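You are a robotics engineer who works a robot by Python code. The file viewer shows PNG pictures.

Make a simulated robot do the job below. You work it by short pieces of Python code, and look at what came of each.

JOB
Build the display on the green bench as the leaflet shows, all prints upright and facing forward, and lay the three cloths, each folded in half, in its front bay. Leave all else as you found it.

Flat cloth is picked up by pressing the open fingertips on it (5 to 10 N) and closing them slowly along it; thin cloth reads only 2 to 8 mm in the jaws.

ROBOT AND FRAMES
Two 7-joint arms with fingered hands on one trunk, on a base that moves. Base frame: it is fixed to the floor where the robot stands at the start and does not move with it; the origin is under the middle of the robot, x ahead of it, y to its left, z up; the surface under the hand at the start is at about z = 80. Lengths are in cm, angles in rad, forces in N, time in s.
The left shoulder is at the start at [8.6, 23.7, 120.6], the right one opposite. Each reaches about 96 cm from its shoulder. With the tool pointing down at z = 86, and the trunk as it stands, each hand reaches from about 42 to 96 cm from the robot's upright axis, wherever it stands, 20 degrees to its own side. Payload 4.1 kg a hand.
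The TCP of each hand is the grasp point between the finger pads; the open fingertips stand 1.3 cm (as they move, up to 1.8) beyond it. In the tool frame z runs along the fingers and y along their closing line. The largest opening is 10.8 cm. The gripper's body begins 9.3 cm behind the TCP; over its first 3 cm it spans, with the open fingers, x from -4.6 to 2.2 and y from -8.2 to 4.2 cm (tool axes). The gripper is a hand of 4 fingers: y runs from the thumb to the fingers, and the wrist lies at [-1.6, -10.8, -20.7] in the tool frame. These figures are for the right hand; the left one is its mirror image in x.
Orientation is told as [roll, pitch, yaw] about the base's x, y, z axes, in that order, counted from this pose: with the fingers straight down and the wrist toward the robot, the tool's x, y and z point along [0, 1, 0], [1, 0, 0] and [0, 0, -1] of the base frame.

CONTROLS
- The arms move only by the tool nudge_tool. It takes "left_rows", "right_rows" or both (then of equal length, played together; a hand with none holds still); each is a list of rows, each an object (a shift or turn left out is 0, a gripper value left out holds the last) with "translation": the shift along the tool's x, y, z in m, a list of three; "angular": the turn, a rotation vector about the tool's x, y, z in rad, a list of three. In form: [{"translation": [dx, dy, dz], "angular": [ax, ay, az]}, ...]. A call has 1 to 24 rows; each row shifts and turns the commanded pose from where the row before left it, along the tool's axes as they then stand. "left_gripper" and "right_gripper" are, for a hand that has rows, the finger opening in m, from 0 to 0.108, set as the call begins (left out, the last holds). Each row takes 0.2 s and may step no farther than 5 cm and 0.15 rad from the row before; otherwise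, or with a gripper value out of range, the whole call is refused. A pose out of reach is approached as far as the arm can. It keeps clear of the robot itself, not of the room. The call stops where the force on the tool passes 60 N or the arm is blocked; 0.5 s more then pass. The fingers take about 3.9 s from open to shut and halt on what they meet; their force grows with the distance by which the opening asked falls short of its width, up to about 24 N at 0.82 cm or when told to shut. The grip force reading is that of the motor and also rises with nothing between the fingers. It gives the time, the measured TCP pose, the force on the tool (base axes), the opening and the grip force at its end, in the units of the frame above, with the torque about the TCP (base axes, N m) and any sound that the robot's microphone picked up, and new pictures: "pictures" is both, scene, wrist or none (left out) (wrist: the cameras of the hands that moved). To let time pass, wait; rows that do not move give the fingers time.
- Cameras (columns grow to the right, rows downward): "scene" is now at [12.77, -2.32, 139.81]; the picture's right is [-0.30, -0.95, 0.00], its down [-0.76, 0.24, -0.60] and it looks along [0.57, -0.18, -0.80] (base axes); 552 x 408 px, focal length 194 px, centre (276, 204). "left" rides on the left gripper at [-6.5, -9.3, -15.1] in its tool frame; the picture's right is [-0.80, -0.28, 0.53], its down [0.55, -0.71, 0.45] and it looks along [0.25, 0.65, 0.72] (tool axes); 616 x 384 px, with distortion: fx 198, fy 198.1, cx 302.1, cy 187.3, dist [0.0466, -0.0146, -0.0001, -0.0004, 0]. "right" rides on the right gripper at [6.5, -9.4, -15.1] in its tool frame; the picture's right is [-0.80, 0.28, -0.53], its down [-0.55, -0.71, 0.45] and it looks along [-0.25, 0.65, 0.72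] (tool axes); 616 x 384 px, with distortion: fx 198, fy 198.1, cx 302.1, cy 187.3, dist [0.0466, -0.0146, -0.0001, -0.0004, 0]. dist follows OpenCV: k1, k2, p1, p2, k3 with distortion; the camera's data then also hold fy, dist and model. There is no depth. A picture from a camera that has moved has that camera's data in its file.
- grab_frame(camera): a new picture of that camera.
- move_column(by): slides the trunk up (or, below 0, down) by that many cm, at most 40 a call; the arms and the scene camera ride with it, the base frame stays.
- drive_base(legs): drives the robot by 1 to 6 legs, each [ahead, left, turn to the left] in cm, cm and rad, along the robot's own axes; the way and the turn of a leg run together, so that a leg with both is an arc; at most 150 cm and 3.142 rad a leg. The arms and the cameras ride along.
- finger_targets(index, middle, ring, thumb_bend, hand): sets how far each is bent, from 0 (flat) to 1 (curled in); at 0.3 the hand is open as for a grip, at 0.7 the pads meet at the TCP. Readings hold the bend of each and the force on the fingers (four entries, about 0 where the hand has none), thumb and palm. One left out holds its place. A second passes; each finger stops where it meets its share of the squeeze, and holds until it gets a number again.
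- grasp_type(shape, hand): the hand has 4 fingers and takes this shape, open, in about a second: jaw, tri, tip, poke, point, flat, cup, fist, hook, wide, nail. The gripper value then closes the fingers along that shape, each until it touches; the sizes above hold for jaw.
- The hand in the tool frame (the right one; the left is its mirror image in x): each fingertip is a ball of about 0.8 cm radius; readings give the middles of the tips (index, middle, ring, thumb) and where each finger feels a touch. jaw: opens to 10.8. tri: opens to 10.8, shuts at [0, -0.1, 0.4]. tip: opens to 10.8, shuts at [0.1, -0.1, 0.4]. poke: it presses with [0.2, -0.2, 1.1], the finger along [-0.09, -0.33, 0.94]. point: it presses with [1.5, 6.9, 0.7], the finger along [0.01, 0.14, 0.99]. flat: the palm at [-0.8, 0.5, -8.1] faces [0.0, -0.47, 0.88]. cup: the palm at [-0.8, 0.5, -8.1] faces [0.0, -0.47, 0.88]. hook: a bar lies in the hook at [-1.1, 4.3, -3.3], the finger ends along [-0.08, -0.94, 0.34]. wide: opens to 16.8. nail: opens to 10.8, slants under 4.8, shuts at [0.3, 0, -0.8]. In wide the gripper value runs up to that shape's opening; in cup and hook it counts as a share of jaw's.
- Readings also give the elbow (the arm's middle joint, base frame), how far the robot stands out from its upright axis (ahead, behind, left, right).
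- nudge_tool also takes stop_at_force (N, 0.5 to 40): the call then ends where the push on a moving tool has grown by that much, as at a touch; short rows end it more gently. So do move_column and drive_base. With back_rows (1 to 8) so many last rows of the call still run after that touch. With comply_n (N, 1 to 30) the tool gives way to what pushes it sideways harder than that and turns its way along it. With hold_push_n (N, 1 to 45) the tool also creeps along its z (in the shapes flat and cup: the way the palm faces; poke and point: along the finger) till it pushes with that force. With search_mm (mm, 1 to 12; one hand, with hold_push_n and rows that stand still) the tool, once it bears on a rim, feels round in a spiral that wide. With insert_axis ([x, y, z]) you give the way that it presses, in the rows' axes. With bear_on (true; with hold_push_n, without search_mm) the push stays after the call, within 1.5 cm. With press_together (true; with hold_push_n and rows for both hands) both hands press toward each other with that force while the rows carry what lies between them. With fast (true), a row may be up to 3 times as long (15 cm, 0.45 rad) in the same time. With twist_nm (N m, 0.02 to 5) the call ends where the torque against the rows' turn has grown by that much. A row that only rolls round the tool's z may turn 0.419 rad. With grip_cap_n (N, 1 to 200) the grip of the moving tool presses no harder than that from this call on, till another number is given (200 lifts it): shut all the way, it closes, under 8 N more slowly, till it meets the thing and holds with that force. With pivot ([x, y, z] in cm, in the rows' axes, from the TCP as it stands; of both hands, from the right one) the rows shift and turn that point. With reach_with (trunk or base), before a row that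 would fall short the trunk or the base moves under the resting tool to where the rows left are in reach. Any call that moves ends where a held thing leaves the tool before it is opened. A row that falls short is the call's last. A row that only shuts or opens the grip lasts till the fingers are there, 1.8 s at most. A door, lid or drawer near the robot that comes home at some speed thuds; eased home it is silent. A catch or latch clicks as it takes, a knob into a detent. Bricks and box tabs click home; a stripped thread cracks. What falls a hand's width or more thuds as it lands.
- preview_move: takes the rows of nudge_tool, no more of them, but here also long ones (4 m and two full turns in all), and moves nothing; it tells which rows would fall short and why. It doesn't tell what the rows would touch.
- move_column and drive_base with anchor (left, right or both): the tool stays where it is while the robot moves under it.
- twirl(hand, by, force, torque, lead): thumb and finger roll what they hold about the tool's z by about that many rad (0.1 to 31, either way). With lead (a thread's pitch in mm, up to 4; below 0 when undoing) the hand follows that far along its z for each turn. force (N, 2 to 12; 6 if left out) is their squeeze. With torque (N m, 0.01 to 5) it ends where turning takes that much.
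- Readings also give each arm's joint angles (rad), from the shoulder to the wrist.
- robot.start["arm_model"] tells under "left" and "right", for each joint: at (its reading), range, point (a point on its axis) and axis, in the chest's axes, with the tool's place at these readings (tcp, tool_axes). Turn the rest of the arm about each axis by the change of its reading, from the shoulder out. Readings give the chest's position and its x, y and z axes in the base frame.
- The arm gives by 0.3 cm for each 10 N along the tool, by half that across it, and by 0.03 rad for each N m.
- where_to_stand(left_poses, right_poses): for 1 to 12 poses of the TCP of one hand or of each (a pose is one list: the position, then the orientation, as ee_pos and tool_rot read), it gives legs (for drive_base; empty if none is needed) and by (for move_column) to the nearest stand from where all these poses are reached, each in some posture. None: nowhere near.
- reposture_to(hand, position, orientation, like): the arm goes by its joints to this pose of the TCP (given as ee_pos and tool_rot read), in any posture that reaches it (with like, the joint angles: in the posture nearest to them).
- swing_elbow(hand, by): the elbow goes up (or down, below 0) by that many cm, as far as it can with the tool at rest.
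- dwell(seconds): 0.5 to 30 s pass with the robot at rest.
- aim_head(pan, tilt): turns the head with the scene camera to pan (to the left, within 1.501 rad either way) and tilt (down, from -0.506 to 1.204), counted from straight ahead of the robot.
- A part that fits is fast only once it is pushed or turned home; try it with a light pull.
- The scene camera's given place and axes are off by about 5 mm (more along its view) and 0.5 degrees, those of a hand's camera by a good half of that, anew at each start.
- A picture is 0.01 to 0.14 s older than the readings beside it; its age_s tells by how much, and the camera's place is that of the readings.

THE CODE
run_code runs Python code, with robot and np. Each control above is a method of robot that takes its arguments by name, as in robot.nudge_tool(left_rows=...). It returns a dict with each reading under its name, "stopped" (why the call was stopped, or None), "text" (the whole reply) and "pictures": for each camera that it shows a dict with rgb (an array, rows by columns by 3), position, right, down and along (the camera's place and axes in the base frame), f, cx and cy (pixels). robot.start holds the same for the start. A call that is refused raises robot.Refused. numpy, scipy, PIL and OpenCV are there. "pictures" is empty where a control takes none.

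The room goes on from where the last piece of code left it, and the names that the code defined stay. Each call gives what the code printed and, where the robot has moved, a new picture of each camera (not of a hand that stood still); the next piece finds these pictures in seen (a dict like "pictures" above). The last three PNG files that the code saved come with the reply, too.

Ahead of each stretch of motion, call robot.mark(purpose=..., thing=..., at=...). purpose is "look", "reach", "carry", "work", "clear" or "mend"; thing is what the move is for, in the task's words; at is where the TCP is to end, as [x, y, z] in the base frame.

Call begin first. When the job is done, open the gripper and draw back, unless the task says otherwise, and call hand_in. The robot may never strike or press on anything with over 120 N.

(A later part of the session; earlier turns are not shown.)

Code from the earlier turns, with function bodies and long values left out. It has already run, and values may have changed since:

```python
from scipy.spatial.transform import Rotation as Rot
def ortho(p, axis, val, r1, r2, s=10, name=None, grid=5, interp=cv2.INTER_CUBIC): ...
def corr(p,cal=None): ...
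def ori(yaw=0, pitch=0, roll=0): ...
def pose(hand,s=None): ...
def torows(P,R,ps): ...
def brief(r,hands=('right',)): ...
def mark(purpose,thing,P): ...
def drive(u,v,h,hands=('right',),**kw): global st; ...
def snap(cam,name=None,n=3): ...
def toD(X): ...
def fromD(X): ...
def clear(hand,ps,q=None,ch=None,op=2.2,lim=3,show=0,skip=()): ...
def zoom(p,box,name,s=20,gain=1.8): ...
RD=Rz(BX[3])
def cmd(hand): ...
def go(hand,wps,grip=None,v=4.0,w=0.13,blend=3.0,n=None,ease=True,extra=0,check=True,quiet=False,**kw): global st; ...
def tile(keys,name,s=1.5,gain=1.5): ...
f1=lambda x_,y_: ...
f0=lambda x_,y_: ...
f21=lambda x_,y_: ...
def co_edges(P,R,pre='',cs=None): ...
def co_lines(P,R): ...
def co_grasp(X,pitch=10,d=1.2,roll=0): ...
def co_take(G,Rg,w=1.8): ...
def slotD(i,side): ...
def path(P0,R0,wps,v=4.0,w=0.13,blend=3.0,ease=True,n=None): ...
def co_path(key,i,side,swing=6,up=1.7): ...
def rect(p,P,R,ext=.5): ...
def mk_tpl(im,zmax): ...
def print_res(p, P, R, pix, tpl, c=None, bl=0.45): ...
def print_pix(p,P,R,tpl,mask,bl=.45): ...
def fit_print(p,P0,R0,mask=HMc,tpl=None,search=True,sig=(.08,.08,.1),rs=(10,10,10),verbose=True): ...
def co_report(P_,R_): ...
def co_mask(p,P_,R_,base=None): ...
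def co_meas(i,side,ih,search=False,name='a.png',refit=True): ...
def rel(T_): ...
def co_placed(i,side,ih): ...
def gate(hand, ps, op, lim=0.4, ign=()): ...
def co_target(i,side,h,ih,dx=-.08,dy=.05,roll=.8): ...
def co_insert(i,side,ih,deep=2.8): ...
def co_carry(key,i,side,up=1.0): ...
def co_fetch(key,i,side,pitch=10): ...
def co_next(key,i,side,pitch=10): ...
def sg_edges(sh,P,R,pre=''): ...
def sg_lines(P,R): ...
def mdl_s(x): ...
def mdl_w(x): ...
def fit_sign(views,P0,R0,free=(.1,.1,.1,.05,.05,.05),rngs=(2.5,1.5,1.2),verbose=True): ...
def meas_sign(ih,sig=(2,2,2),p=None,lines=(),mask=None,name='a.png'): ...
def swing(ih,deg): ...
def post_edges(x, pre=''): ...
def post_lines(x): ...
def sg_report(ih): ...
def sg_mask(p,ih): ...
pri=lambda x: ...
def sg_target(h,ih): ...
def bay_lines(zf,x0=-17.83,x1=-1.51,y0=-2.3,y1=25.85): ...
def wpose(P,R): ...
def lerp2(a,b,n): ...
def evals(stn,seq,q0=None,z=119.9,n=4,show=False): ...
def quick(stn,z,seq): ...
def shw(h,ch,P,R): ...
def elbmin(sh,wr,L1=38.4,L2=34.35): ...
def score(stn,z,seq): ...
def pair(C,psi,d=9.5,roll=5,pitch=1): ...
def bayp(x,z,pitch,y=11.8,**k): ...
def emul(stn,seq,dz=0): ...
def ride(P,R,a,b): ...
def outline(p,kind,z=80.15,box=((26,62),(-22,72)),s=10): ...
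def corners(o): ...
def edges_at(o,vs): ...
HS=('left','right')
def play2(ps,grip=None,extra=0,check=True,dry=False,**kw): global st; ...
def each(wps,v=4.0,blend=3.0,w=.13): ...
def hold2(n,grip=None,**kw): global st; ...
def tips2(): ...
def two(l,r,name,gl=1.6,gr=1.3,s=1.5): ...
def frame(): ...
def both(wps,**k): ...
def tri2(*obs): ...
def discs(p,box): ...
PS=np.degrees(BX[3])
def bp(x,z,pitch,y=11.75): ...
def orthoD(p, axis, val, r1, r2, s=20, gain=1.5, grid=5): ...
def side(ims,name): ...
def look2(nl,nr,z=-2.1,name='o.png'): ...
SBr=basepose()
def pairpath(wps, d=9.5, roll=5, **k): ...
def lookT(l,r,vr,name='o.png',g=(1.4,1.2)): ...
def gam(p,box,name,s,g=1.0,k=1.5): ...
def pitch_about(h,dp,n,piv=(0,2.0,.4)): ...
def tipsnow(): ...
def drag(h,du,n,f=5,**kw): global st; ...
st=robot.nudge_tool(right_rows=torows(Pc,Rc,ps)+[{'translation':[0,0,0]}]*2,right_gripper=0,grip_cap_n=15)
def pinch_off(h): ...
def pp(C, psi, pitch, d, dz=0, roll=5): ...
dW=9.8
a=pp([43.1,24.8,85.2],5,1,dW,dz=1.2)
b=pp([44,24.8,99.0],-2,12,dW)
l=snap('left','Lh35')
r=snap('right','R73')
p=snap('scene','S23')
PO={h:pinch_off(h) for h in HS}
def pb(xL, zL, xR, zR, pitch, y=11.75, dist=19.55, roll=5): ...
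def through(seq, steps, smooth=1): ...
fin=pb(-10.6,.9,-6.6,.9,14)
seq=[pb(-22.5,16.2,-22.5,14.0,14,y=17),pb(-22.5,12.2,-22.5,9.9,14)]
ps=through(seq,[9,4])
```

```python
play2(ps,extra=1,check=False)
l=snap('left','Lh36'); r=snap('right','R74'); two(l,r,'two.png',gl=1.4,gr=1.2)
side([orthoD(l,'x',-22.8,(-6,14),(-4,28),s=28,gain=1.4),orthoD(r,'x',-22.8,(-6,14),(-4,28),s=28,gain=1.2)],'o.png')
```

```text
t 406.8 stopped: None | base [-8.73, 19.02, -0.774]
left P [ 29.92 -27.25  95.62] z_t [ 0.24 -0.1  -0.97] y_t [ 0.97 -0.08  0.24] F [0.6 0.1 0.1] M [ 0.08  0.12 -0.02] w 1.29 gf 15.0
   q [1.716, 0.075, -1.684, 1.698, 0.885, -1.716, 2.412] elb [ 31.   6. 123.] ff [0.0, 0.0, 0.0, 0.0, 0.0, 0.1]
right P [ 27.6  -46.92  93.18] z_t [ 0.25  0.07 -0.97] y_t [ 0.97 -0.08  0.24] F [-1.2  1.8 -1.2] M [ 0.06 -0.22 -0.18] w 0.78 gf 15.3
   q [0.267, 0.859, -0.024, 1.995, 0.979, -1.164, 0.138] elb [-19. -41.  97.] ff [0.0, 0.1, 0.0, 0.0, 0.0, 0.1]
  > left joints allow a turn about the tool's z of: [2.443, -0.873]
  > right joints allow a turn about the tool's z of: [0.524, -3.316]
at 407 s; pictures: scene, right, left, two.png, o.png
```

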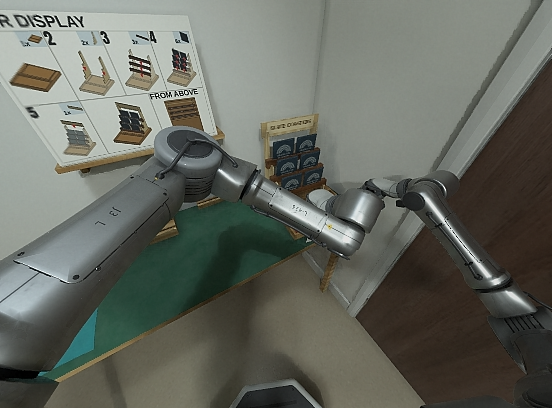

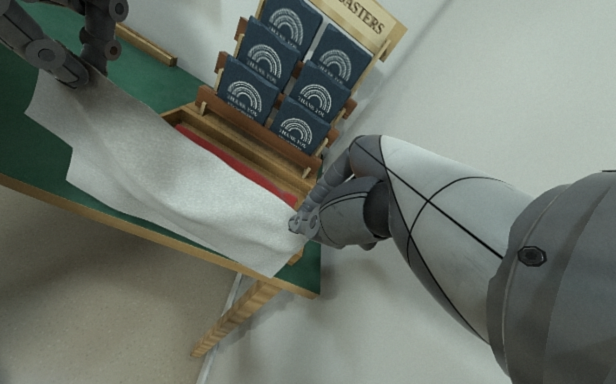

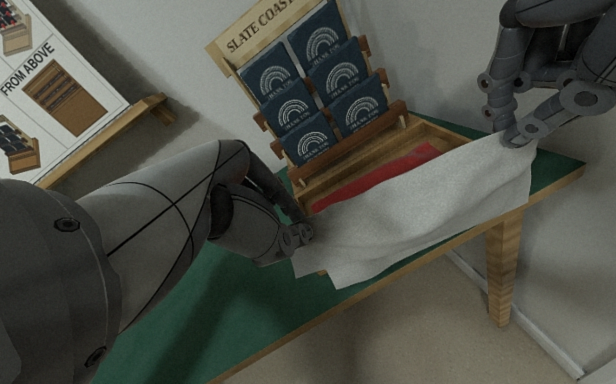

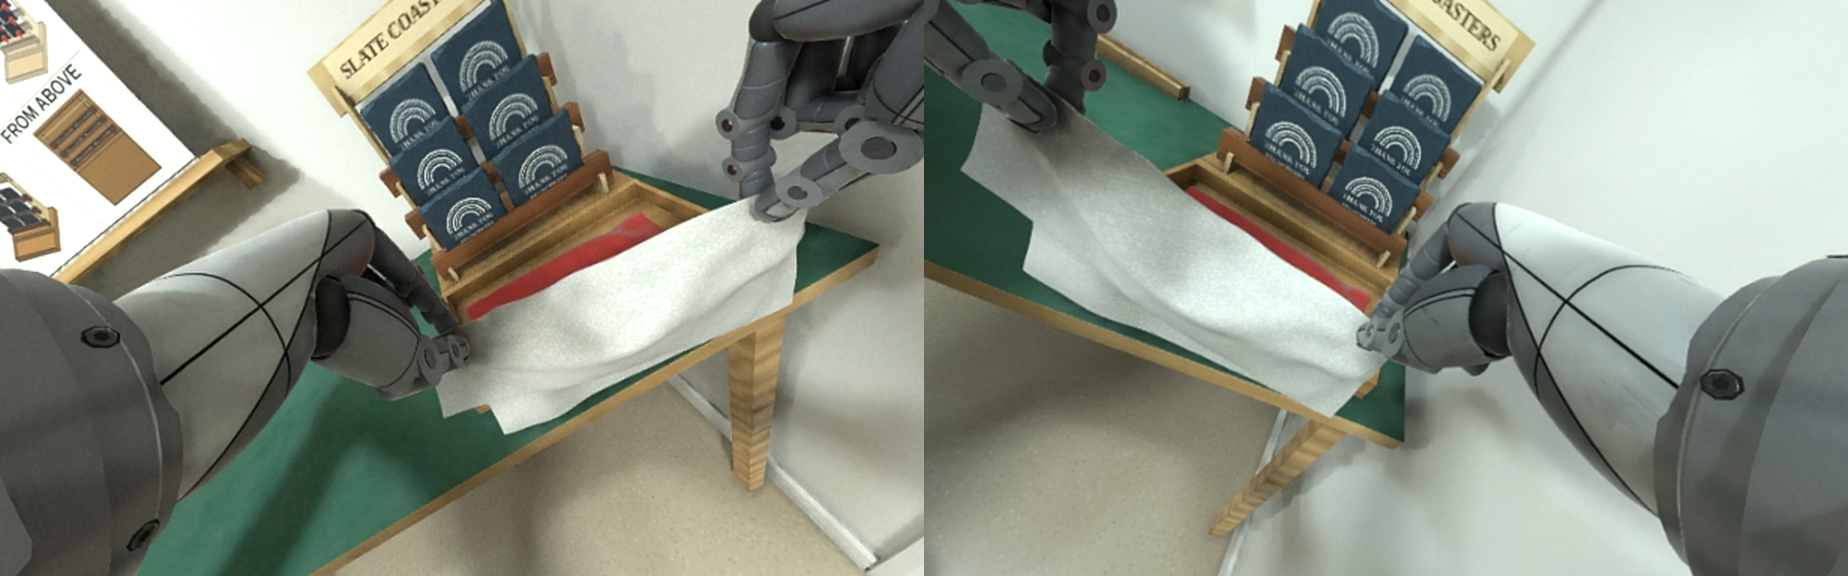

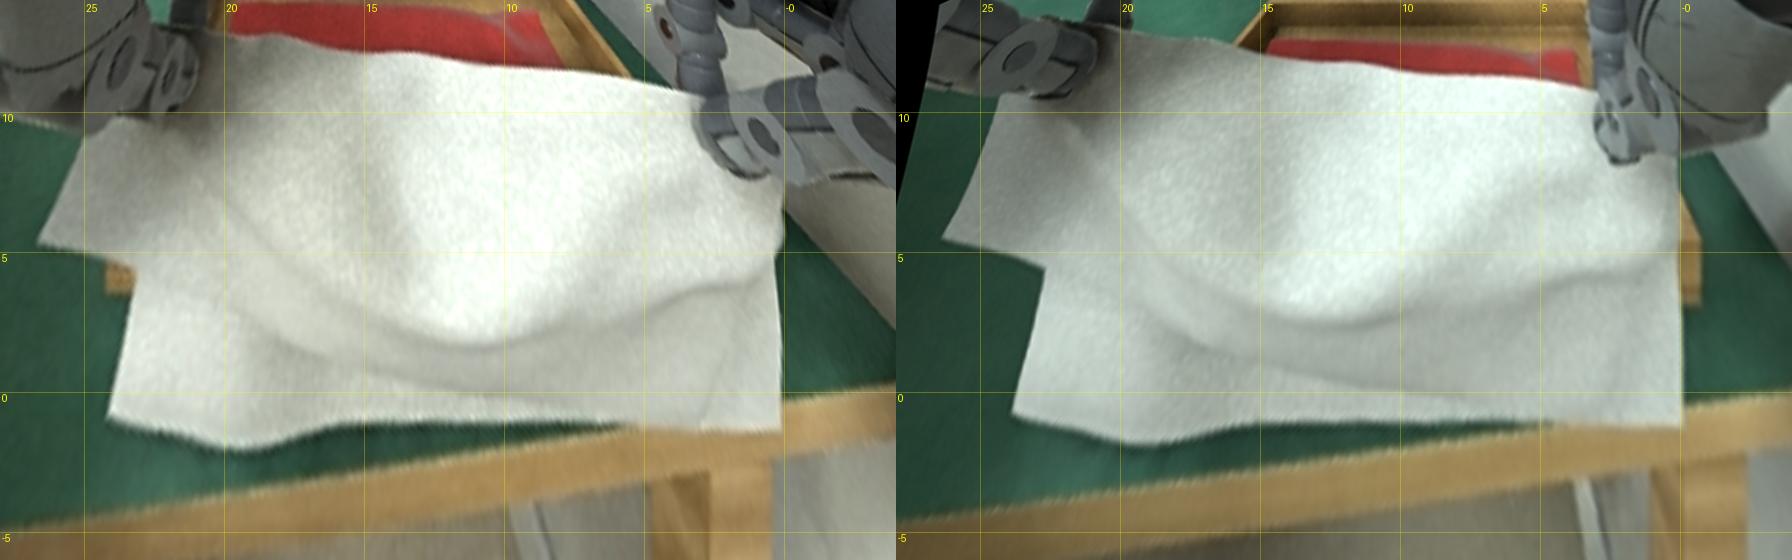

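```python
seq=[pb(-20.5,10.8,-20.5,8.6,14,y=11.55),pb(-15.2,9.0,-15.7,6.9,14,y=11.55),pb(-6.9,3.4,-8.7,2.4,16,y=11.55)]
ps=through(seq,[2,4,8])
for h in HS: clear(h,ps[h],op=2.4,lim=3)
play2(ps,extra=1)
def look2(nl,nr,z=-1.7,name='o.png',g=(1.5,1.3)):
    l=snap('left',nl); r=snap('right',nr)
    side([orthoD(l,'z',z,(-20,2),(-4,28),s=28,gain=g[0]),orthoD(r,'z',z,(-20,2),(-4,28),s=28,gain=g[1])],name); two(l,r,'two.png',gl=g[0],gr=g[1]); return l,r
l,r=look2('Lh37','R75')
```

```text
rows 16 ikerr 0.0 []
rows 16 ikerr 0.0 [(('tip', 'wR'), (2.0, 15)), (('ttip', 'floor'), (2.9, 15))]
rows 17 max step 1.4 cm 0.01 rad every row is in reach
t 410.9 stopped: None | base [-8.73, 19.02, -0.774]
left P [ 45.44 -28.54  86.8 ] z_t [ 0.26 -0.12 -0.96] y_t [ 0.95 -0.12  0.28] F [-0.6  1.1  0.3] M [-0.21 -0.09 -0.12] w 1.29 gf 14.6
   q [1.564, 0.103, -1.88, 1.304, 0.702, -1.306, 2.232] elb [ 33.   8. 118.] ff [0.0, 0.0, 0.1, 0.1, 0.1, 0.0]
right P [ 41.33 -48.07  85.66] z_t [ 0.28  0.05 -0.96] y_t [ 0.95 -0.12  0.28] F [-0.8  1.6  2.1] M [-0.1   0.15 -0.14] w 0.78 gf 15.2
   q [0.517, 0.642, -0.23, 1.539, 0.798, -0.955, 0.045] elb [ -7. -37.  95.] ff [0.0, 0.0, 0.1, 0.0, 0.0, 0.0]
  > left joints allow a turn about the tool's z of: [2.269, -0.698]
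  > right joints allow a turn about the tool's z of: [0.524, -1.396]
at 411 s; pictures: scene, right, left, o.png, two.png
```

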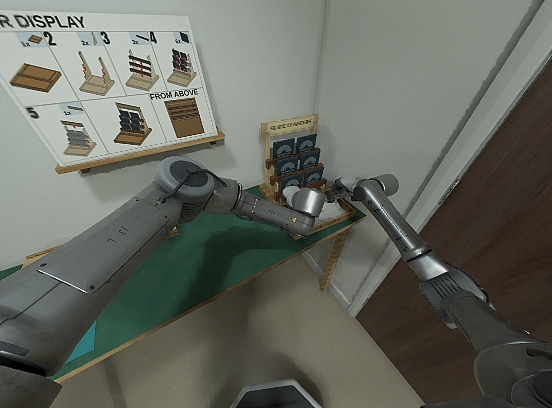

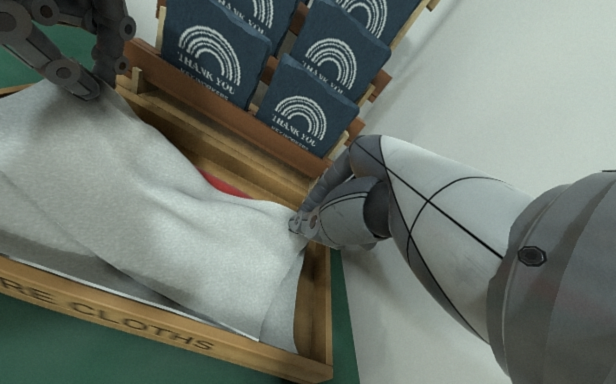

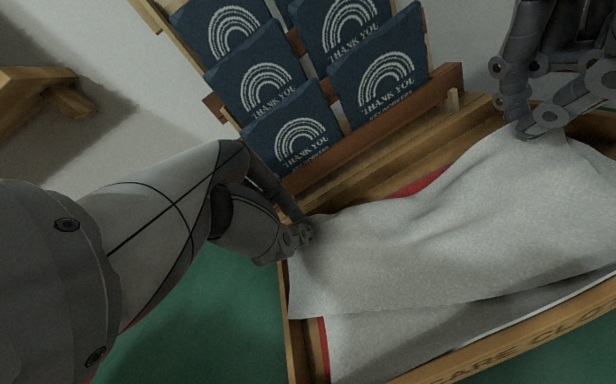

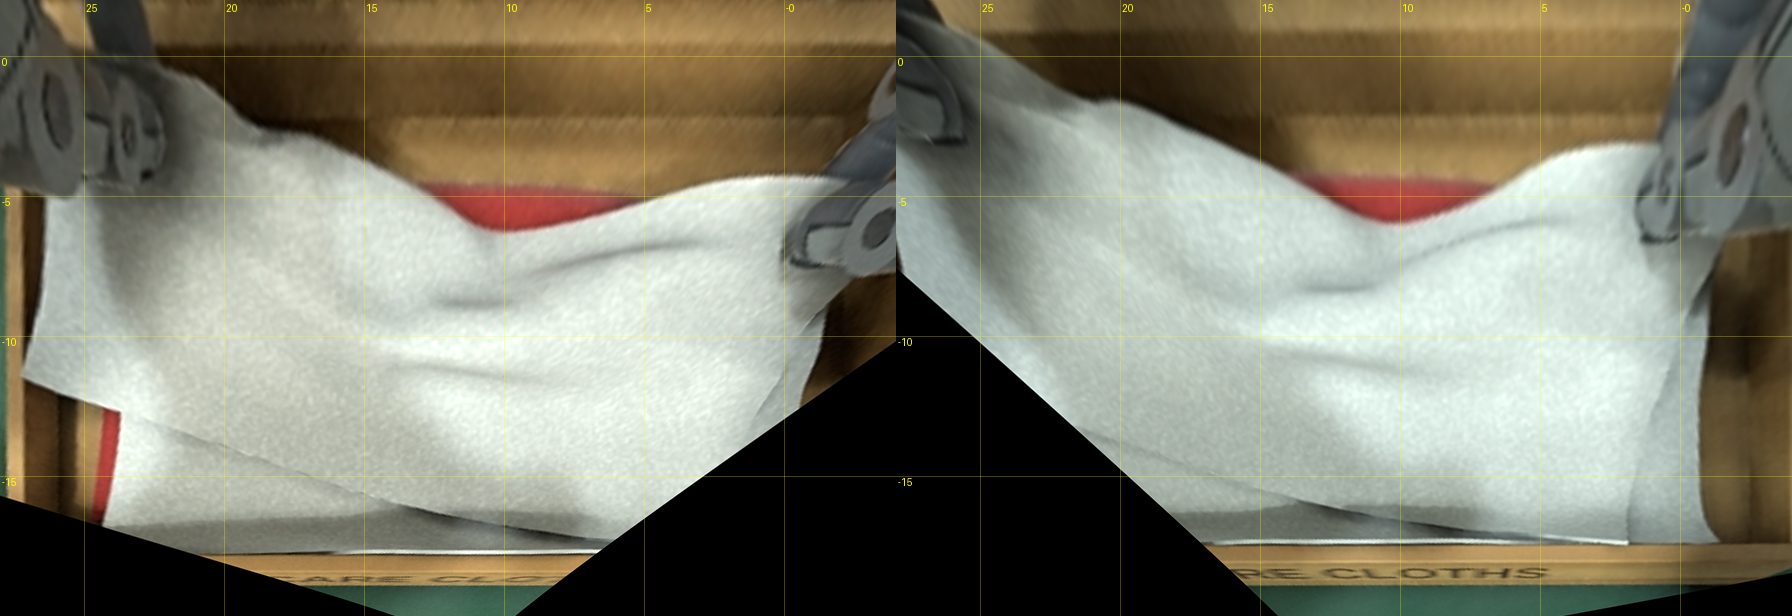

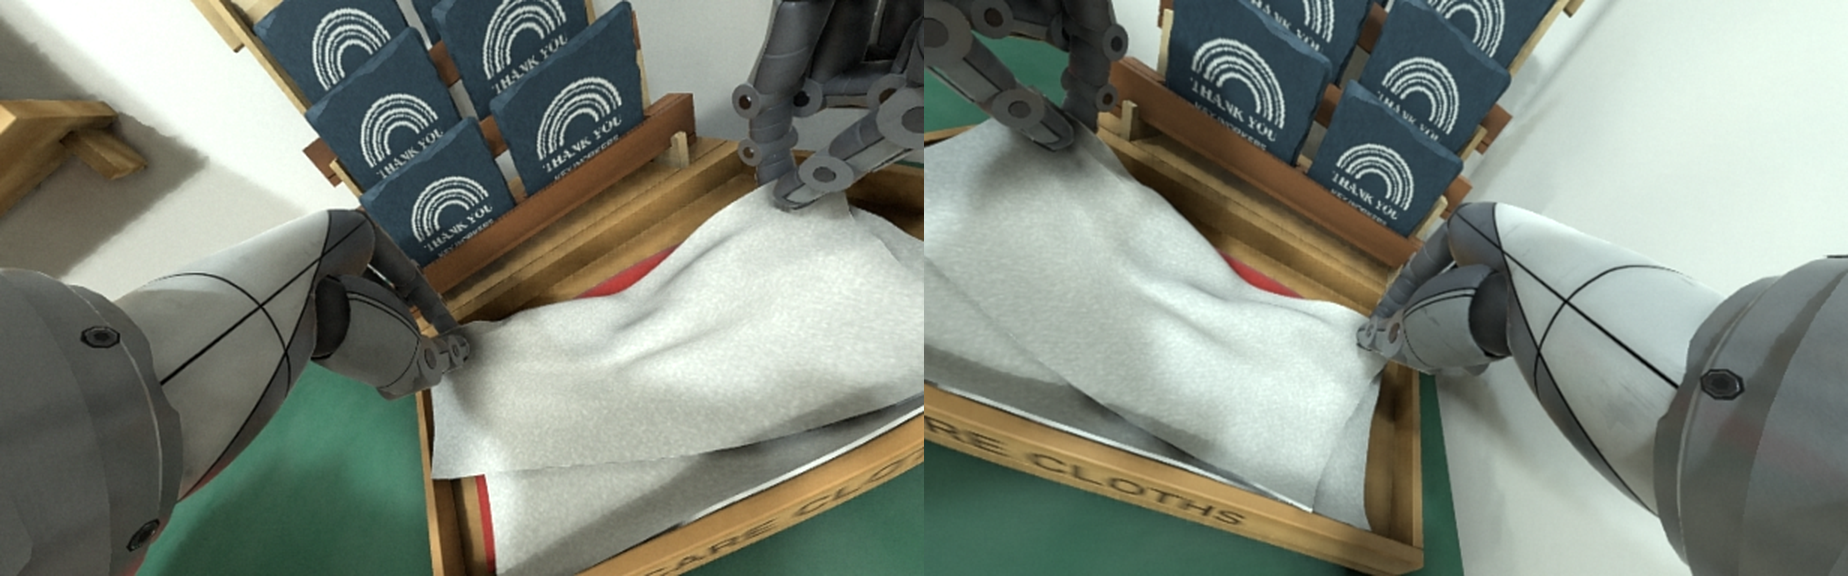

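```python
seq=[pb(-4.9,3.6,-6.7,2.6,18,y=11.55)]
ps=through(seq,[2])
for h in HS: clear(h,ps[h],op=2.4,lim=3)
play2(ps,extra=1)
l,r=look2('Lh38','R76')
```

```text
rows 4 ikerr 0.0 [(('pip', 'c0L'), (2.3, 3)), (('dip', 'rail1'), (2.3, 3)), (('mid', 'rail1'), (2.5, 3)), (('dip', 'sLa'), (2.6, 3)), (('mid', 'c0L'), (2.7, 3)), (('tip', 'sLa'), (2.7, 3)), (('pip', 'rail1'), (2.9, 3)), (('dip', 'c0L'), (3.0, 3))]
rows 4 ikerr 0.0 [(('tip', 'wR'), (2.0, 0)), (('ttip', 'floor'), (2.9, 0))]
rows 5 max step 0.7 cm 0.01 rad every row is in reach
t 412.4 stopped: None | base [-8.73, 19.02, -0.774]
left P [ 47.43 -28.74  86.94] z_t [ 0.29 -0.13 -0.95] y_t [ 0.94 -0.12  0.31] F [-0.   2.   1.5] M [-0.2   0.21 -0.32] w 1.29 gf 15.1
   q [1.553, 0.099, -1.892, 1.25, 0.677, -1.279, 2.217] elb [ 33.   8. 117.] ff [0.1, 0.1, 0.0, 0.0, 0.0, 0.0]
right P [ 43.4  -48.23  85.8 ] z_t [ 0.32  0.05 -0.95] y_t [ 0.94 -0.12  0.31] F [-1.8  1.6 -0.5] M [ 0.1  -0.25 -0.18] w 0.78 gf 15.0
   q [0.552, 0.62, -0.237, 1.478, 0.801, -0.906, 0.017] elb [ -5. -37.  95.] ff [0.0, 0.1, 0.1, 0.0, 0.0, 0.0]
  > left joints allow a turn about the tool's z of: [2.269, -0.698]
  > right joints allow a turn about the tool's z of: [0.524, -1.222]
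at 412 s; pictures: scene, right, left, o.png, two.png
```

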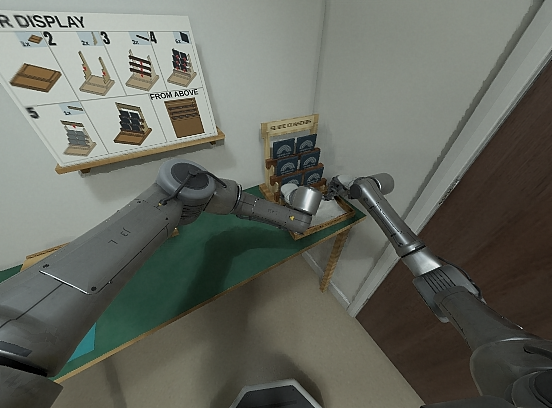

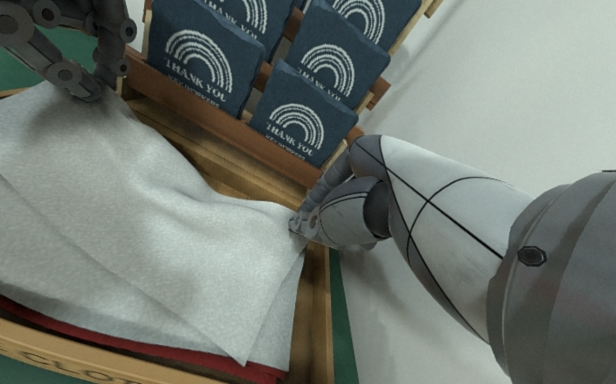

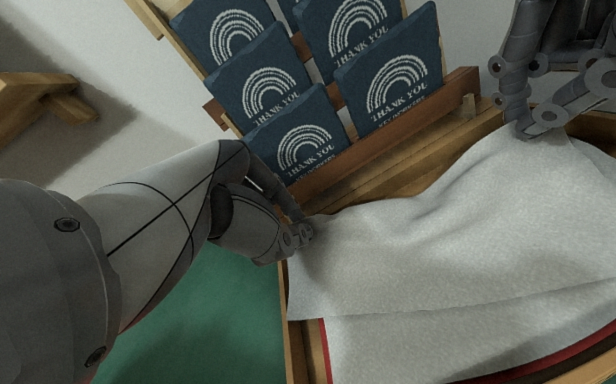

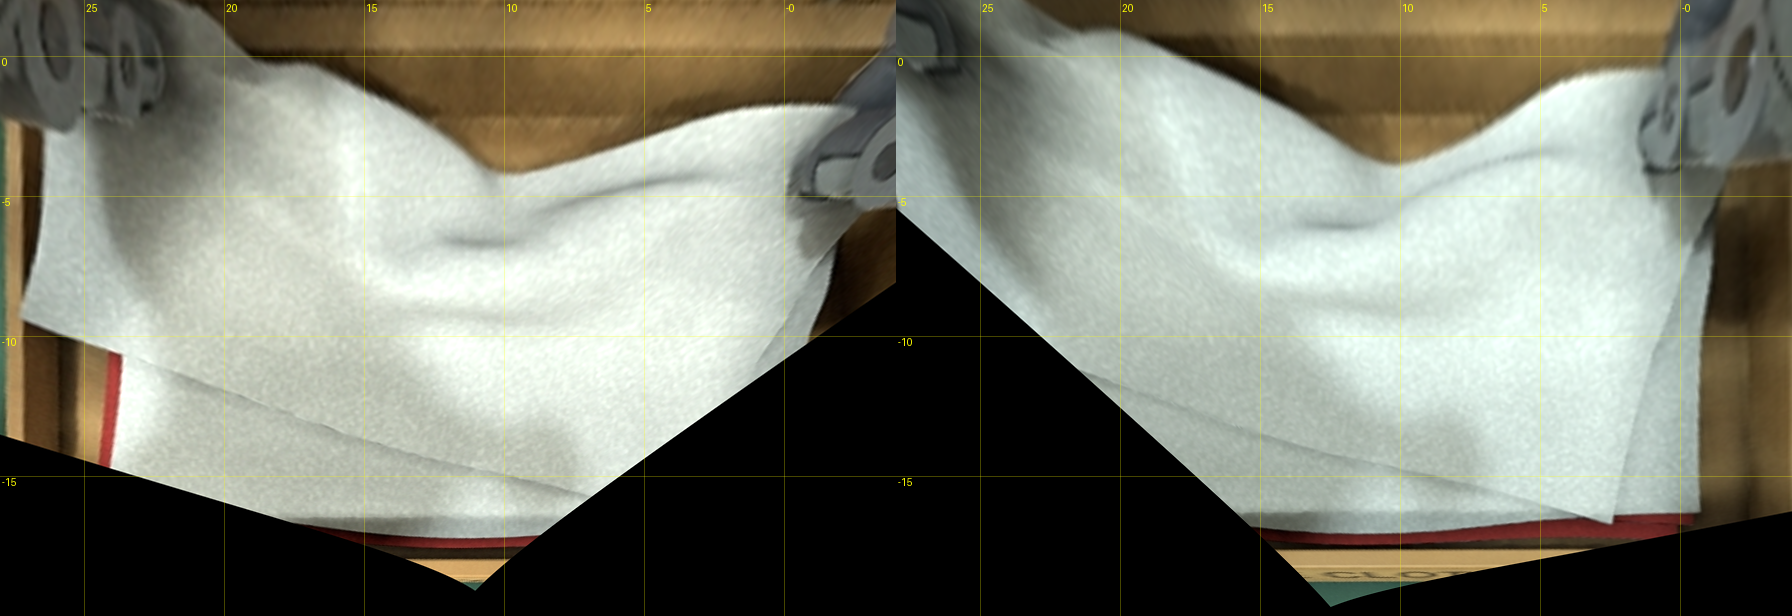

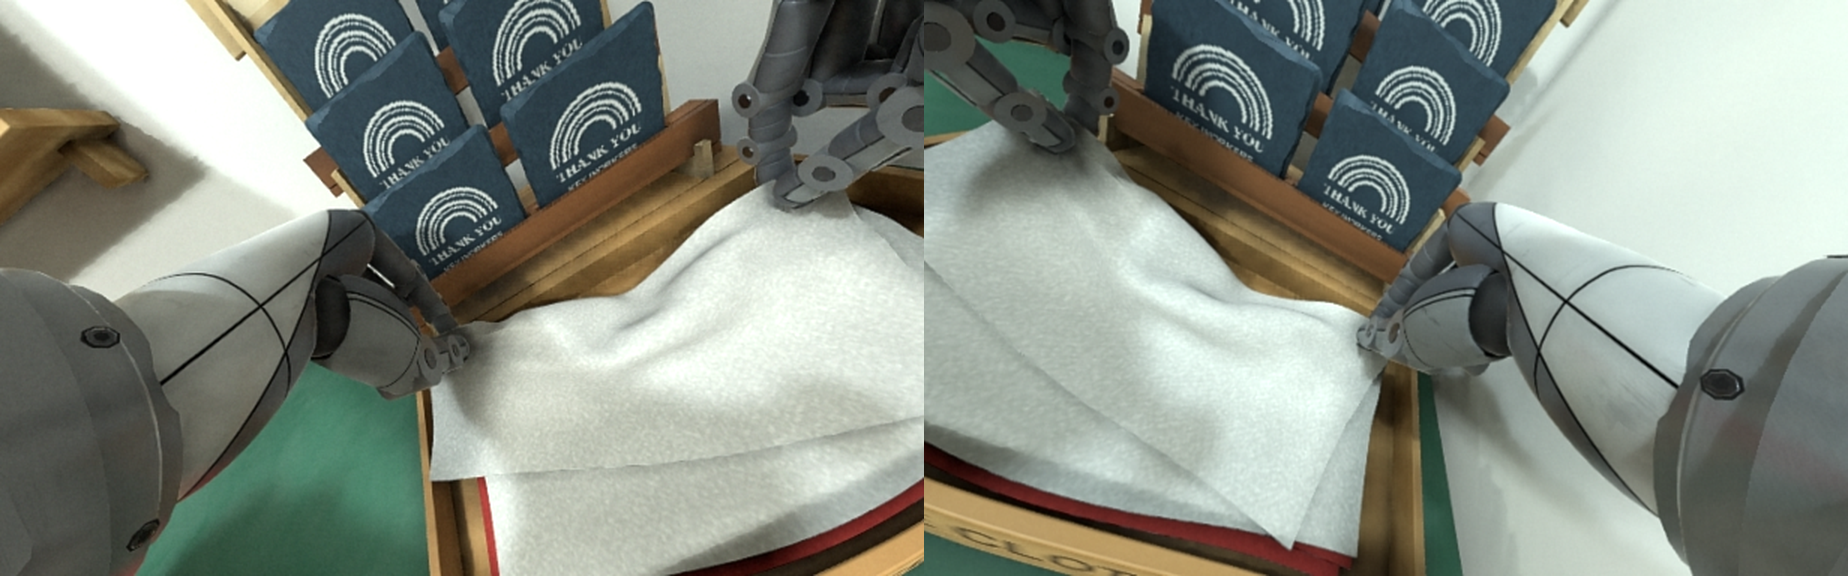

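```python
seq=[pb(-9.8,7.3,-13.6,10.6,13,y=11.7,dist=19.8),pb(-16.7,7.3,-16.7,10.75,10,y=11.8,dist=19.85)]
ps=through(seq,[8,6])
for h in HS: clear(h,ps[h],op=2.4,lim=3)
mark('work','white cloth',ps['right'][-1][0])
play2(ps,extra=2)
l=snap('left','Lh39'); r=snap('right','R77'); two(l,r,'two.png',gl=1.6,gr=1.4)
side([orthoD(l,'x',-17.2,(-6,13),(-4,28),s=28,gain=1.6),orthoD(r,'x',-17.2,(-6,13),(-4,28),s=28,gain=1.4)],'o.png')
```

```text
rows 16 ikerr 0.0 [(('pip', 'c0L'), (2.5, 0)), (('dip', 'rail1'), (2.5, 0)), (('mid', 'rail1'), (2.7, 0)), (('dip', 'sLa'), (2.8, 0)), (('mid', 'c0L'), (2.9, 0)), (('tip', 'sLa'), (2.9, 0))]
rows 16 ikerr 0.0 [(('tip', 'wR'), (2.5, 0))]
rows 18 max step 1.3 cm 0.02 rad every row is in reach
t 416.4 stopped: None | base [-8.73, 19.02, -0.774]
left P [ 35.66 -27.51  90.75] z_t [ 0.16 -0.1  -0.98] y_t [ 0.98 -0.08  0.17] F [ 0.4  1.7 -0.5] M [-0.09 -0.07 -0.29] w 1.29 gf 15.0
   q [1.646, 0.115, -1.745, 1.566, 0.859, -1.527, 2.321] elb [ 33.   8. 121.] ff [0.0, 0.1, 0.0, 0.0, 0.0, 0.0]
right P [ 33.35 -47.32  94.12] z_t [ 0.18  0.08 -0.98] y_t [ 0.98 -0.08  0.17] F [-0.5  0.9  0. ] M [ 0.19 -0.05  0.02] w 0.78 gf 15.7
   q [0.471, 0.824, -0.131, 1.834, 0.96, -1.248, 0.154] elb [-12. -42.  98.] ff [0.1, 0.0, 0.0, 0.0, 0.0, 0.0]
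  > left_mean force: [0.97, 1.5, -0.51]
  > right_mean force: [-0.35, 1.06, -0.11]
  > left joints allow a turn about the tool's z of: [2.967, -1.047]
  > right joints allow a turn about the tool's z of: [0.698, -3.142]
at 416 s; pictures: scene, right, left, two.png, o.png
```

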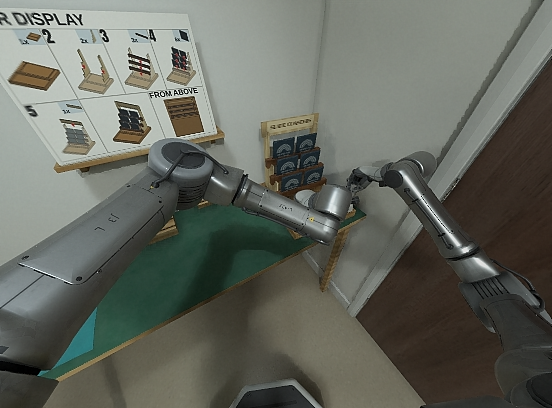

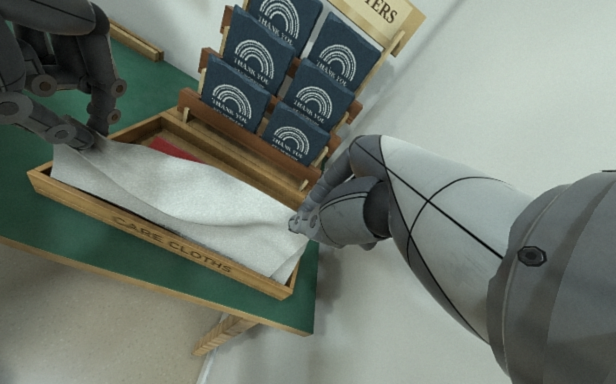

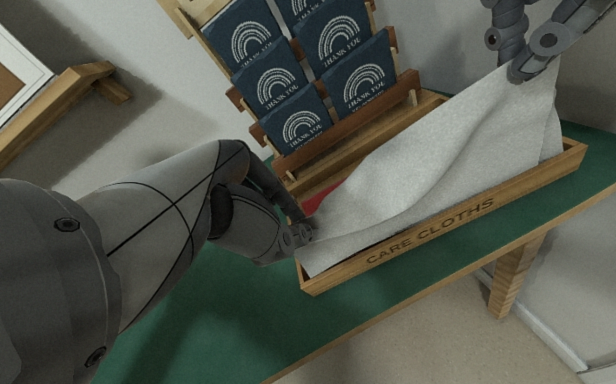

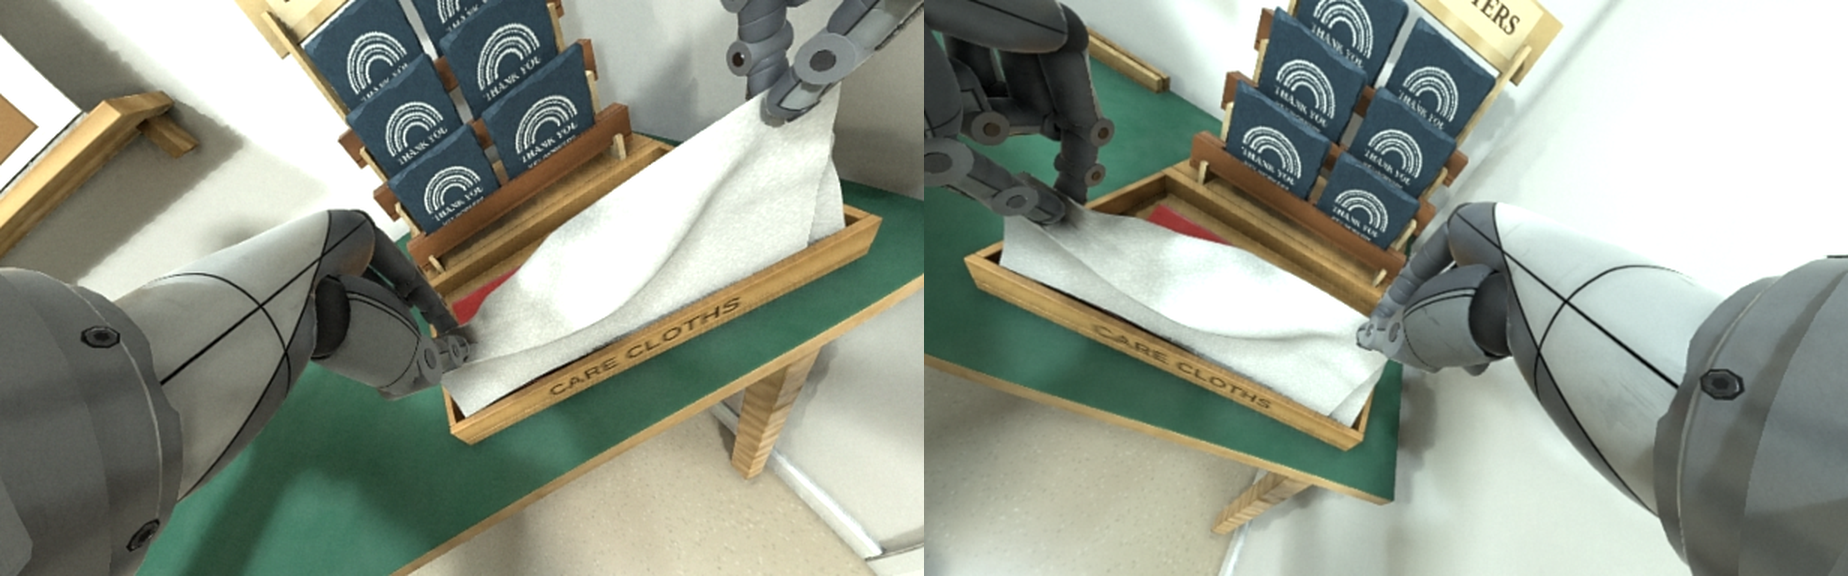

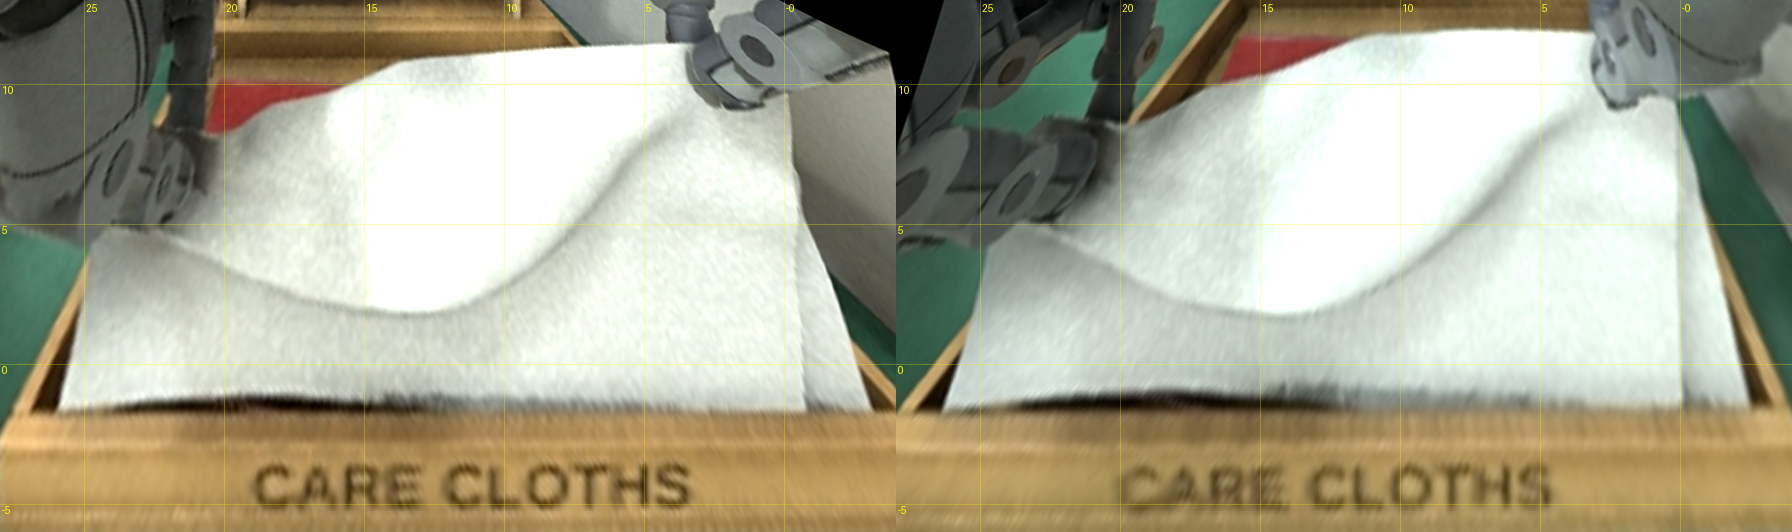

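```python
seq=[pb(-10.3,.9,-7.0,1.2,8,y=11.6,dist=19.85)]
ps=through(seq,[10])
for h in HS: clear(h,ps[h],op=2.4,lim=2.5)
mark('carry','white cloth',ps['right'][-1][0])
play2(ps,extra=1)
l,r=look2('Lh40','R78')
```

```text
rows 12 ikerr 0.0 [(('tip', 'wL'), (0.8, 11)), (('dip', 'wL'), (1.6, 11)), (('ttip', 'floor'), (1.9, 11)), (('tip', 'floor'), (2.3, 11))]
rows 12 ikerr 0.0 [(('tip', 'wR'), (0.9, 11)), (('dip', 'wR'), (1.8, 11)), (('ttip', 'floor'), (2.2, 11))]
rows 13 max step 1.4 cm 0.01 rad every row is in reach
t 419.6 stopped: None | base [-8.73, 19.02, -0.774]
left P [ 41.99 -28.23  84.4 ] z_t [ 0.14 -0.09 -0.99] y_t [0.99 0.   0.14] F [-1.6  0.9  2.3] M [-0.02 -0.17  0.12] w 1.33 gf 14.8
   q [1.531, 0.054, -1.808, 1.274, 0.84, -1.377, 2.257] elb [ 32.   7. 116.] ff [0.0, 0.0, 0.0, 0.0, 0.1, 0.0]
right P [ 43.08 -48.45  84.67] z_t [ 0.14  0.09 -0.99] y_t [0.99 0.   0.14] F [-1.2  1.3  1. ] M [-0.11 -0.07 -0.17] w 0.78 gf 15.0
   q [0.67, 0.658, -0.298, 1.335, 0.983, -1.061, -0.136] elb [ -2. -39.  99.] ff [0.1, 0.1, 0.0, 0.0, 0.1, 0.0]
  > left joints allow a turn about the tool's z of: [2.443, -0.524]
  > right joints allow a turn about the tool's z of: [0.524, -0.873]
at 420 s; pictures: scene, right, left, o.png, two.png
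```

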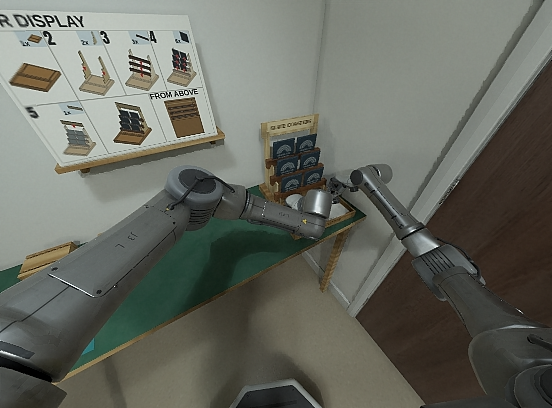

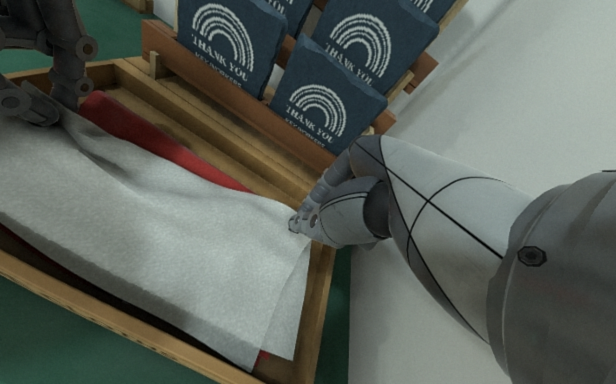

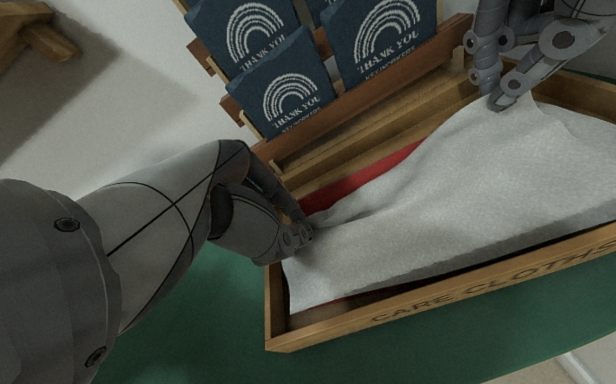

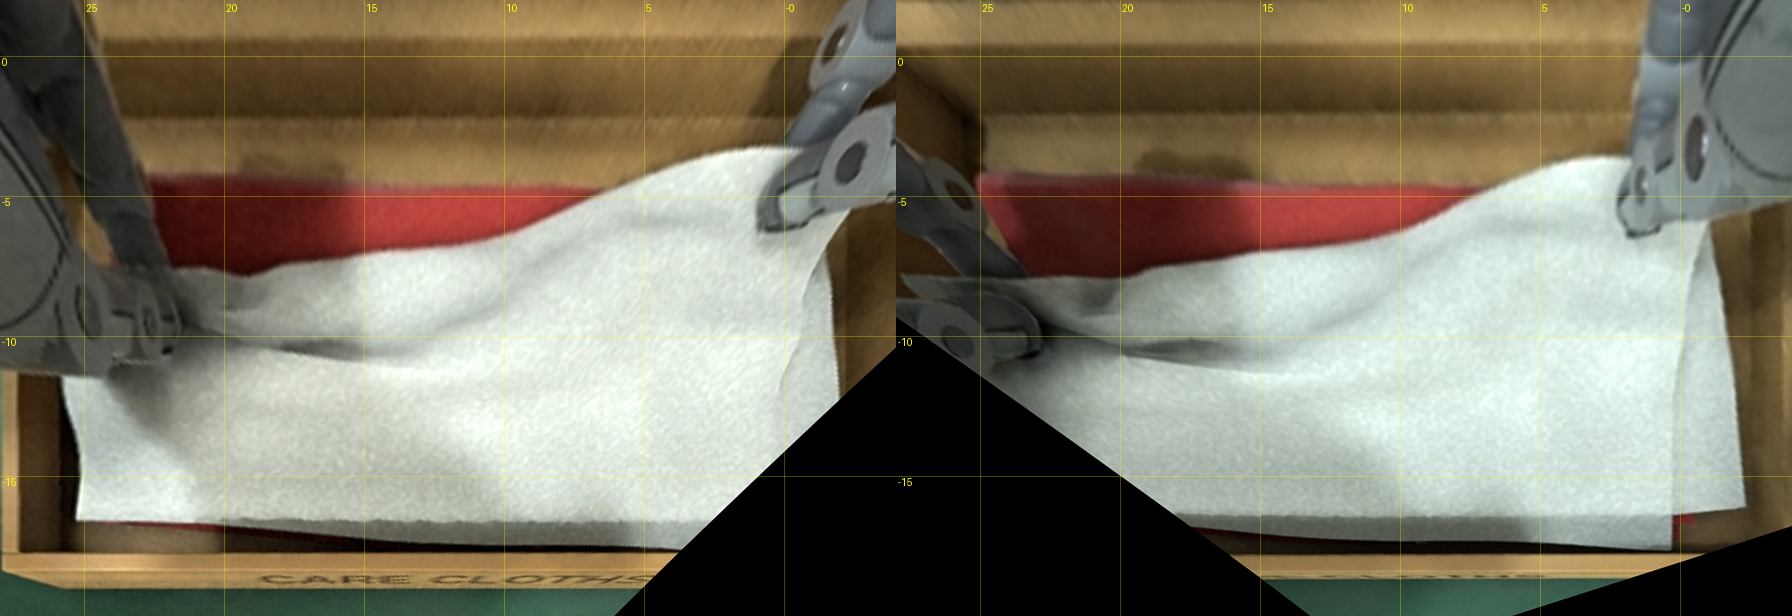

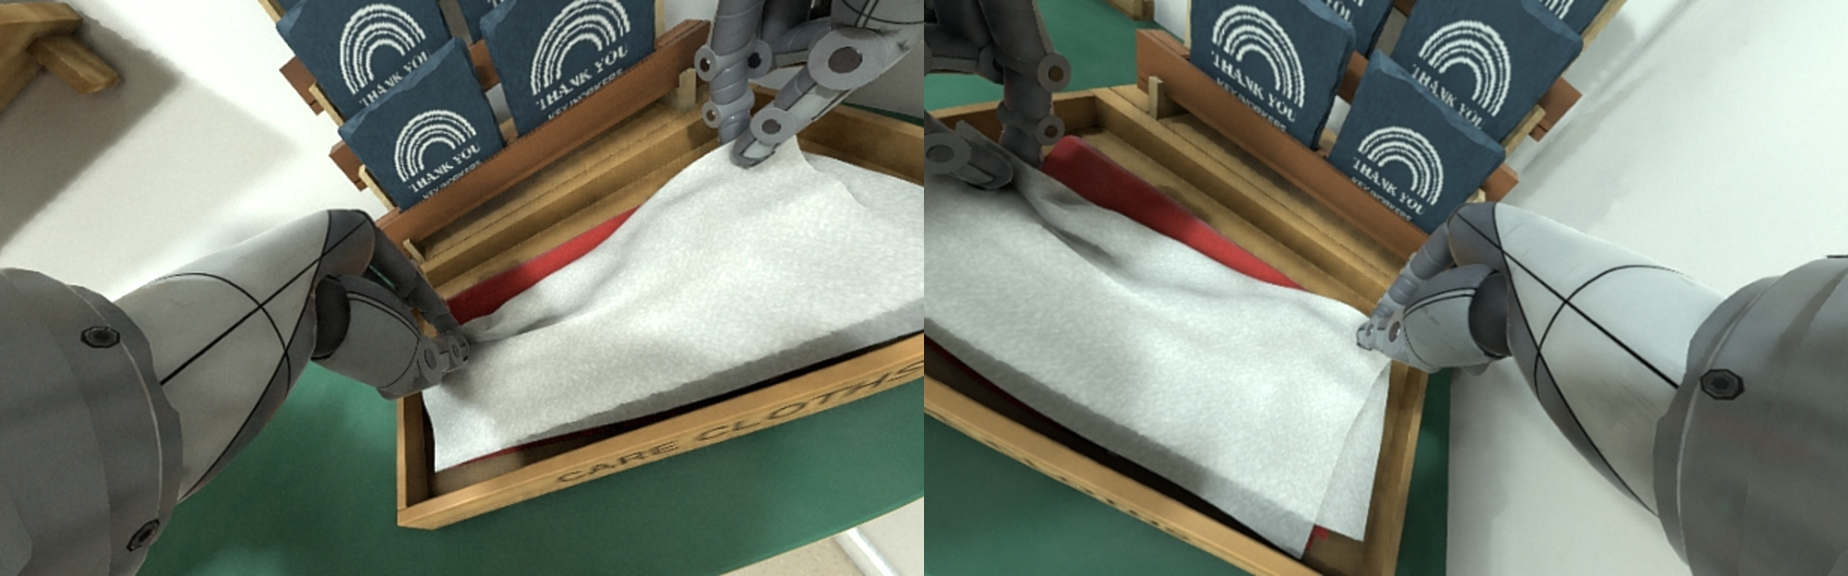

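```python
Pc,Rc=cmd('left'); ex=RD@[1,0,0]
ps=path(Pc,Rc,[(Pc+ex*2.0+[0,0,.3],Rc)],n=6,ease=False)
mark('mend','white cloth',ps[-1][0])
clear('left',ps,op=3.2,lim=2.5)
st=robot.nudge_tool(left_rows=torows(Pc,Rc,ps)+[{'translation':[0,0,0]}],left_gripper=.032); brief(st,('left',))
def tipsD():
    for h in HS: T_=pose(h)[0]+np.array(st[h+'_fingertips'])@pose(h)[1].T; print(h,'index',toD(T_[0]).round(2),'thumb',toD(T_[3]).round(2))
tipsD()
l,r=look2('Lh41','R79',z=-1.0); gam(r,(0,50,200,200),'z1.png',7,k=1.7,g=.8)
```

```text
rows 6 ikerr 0.0 [(('tip', 'wL'), (0.9, 0)), (('dip', 'wL'), (1.8, 0)), (('ttip', 'floor'), (1.9, 0)), (('tip', 'floor'), (2.5, 0))]
t 421.4 stopped: None | base [-8.73, 19.02, -0.774]
left P [ 44.05 -28.39  84.71] z_t [ 0.14 -0.09 -0.99] y_t [0.99 0.   0.14] F [-0.7  1.   2. ] M [-0.1   0.01 -0.24] w 3.48 gf 0.1
   q [1.539, 0.058, -1.82, 1.222, 0.859, -1.332, 2.22] elb [ 32.   7. 116.] ff [0.0, 0.0, 0.1, 0.0, 0.0, 0.0]
  > left joints allow a turn about the tool's z of: [2.269, -0.524]
left index [-6.32 21.78  1.32] thumb [-11.08  21.59   0.7 ]
right index [-6.17  1.75  1.25] thumb [-7.71  1.97  1.34]
at 421 s; pictures: scene, left, o.png, two.png, z1.png
```

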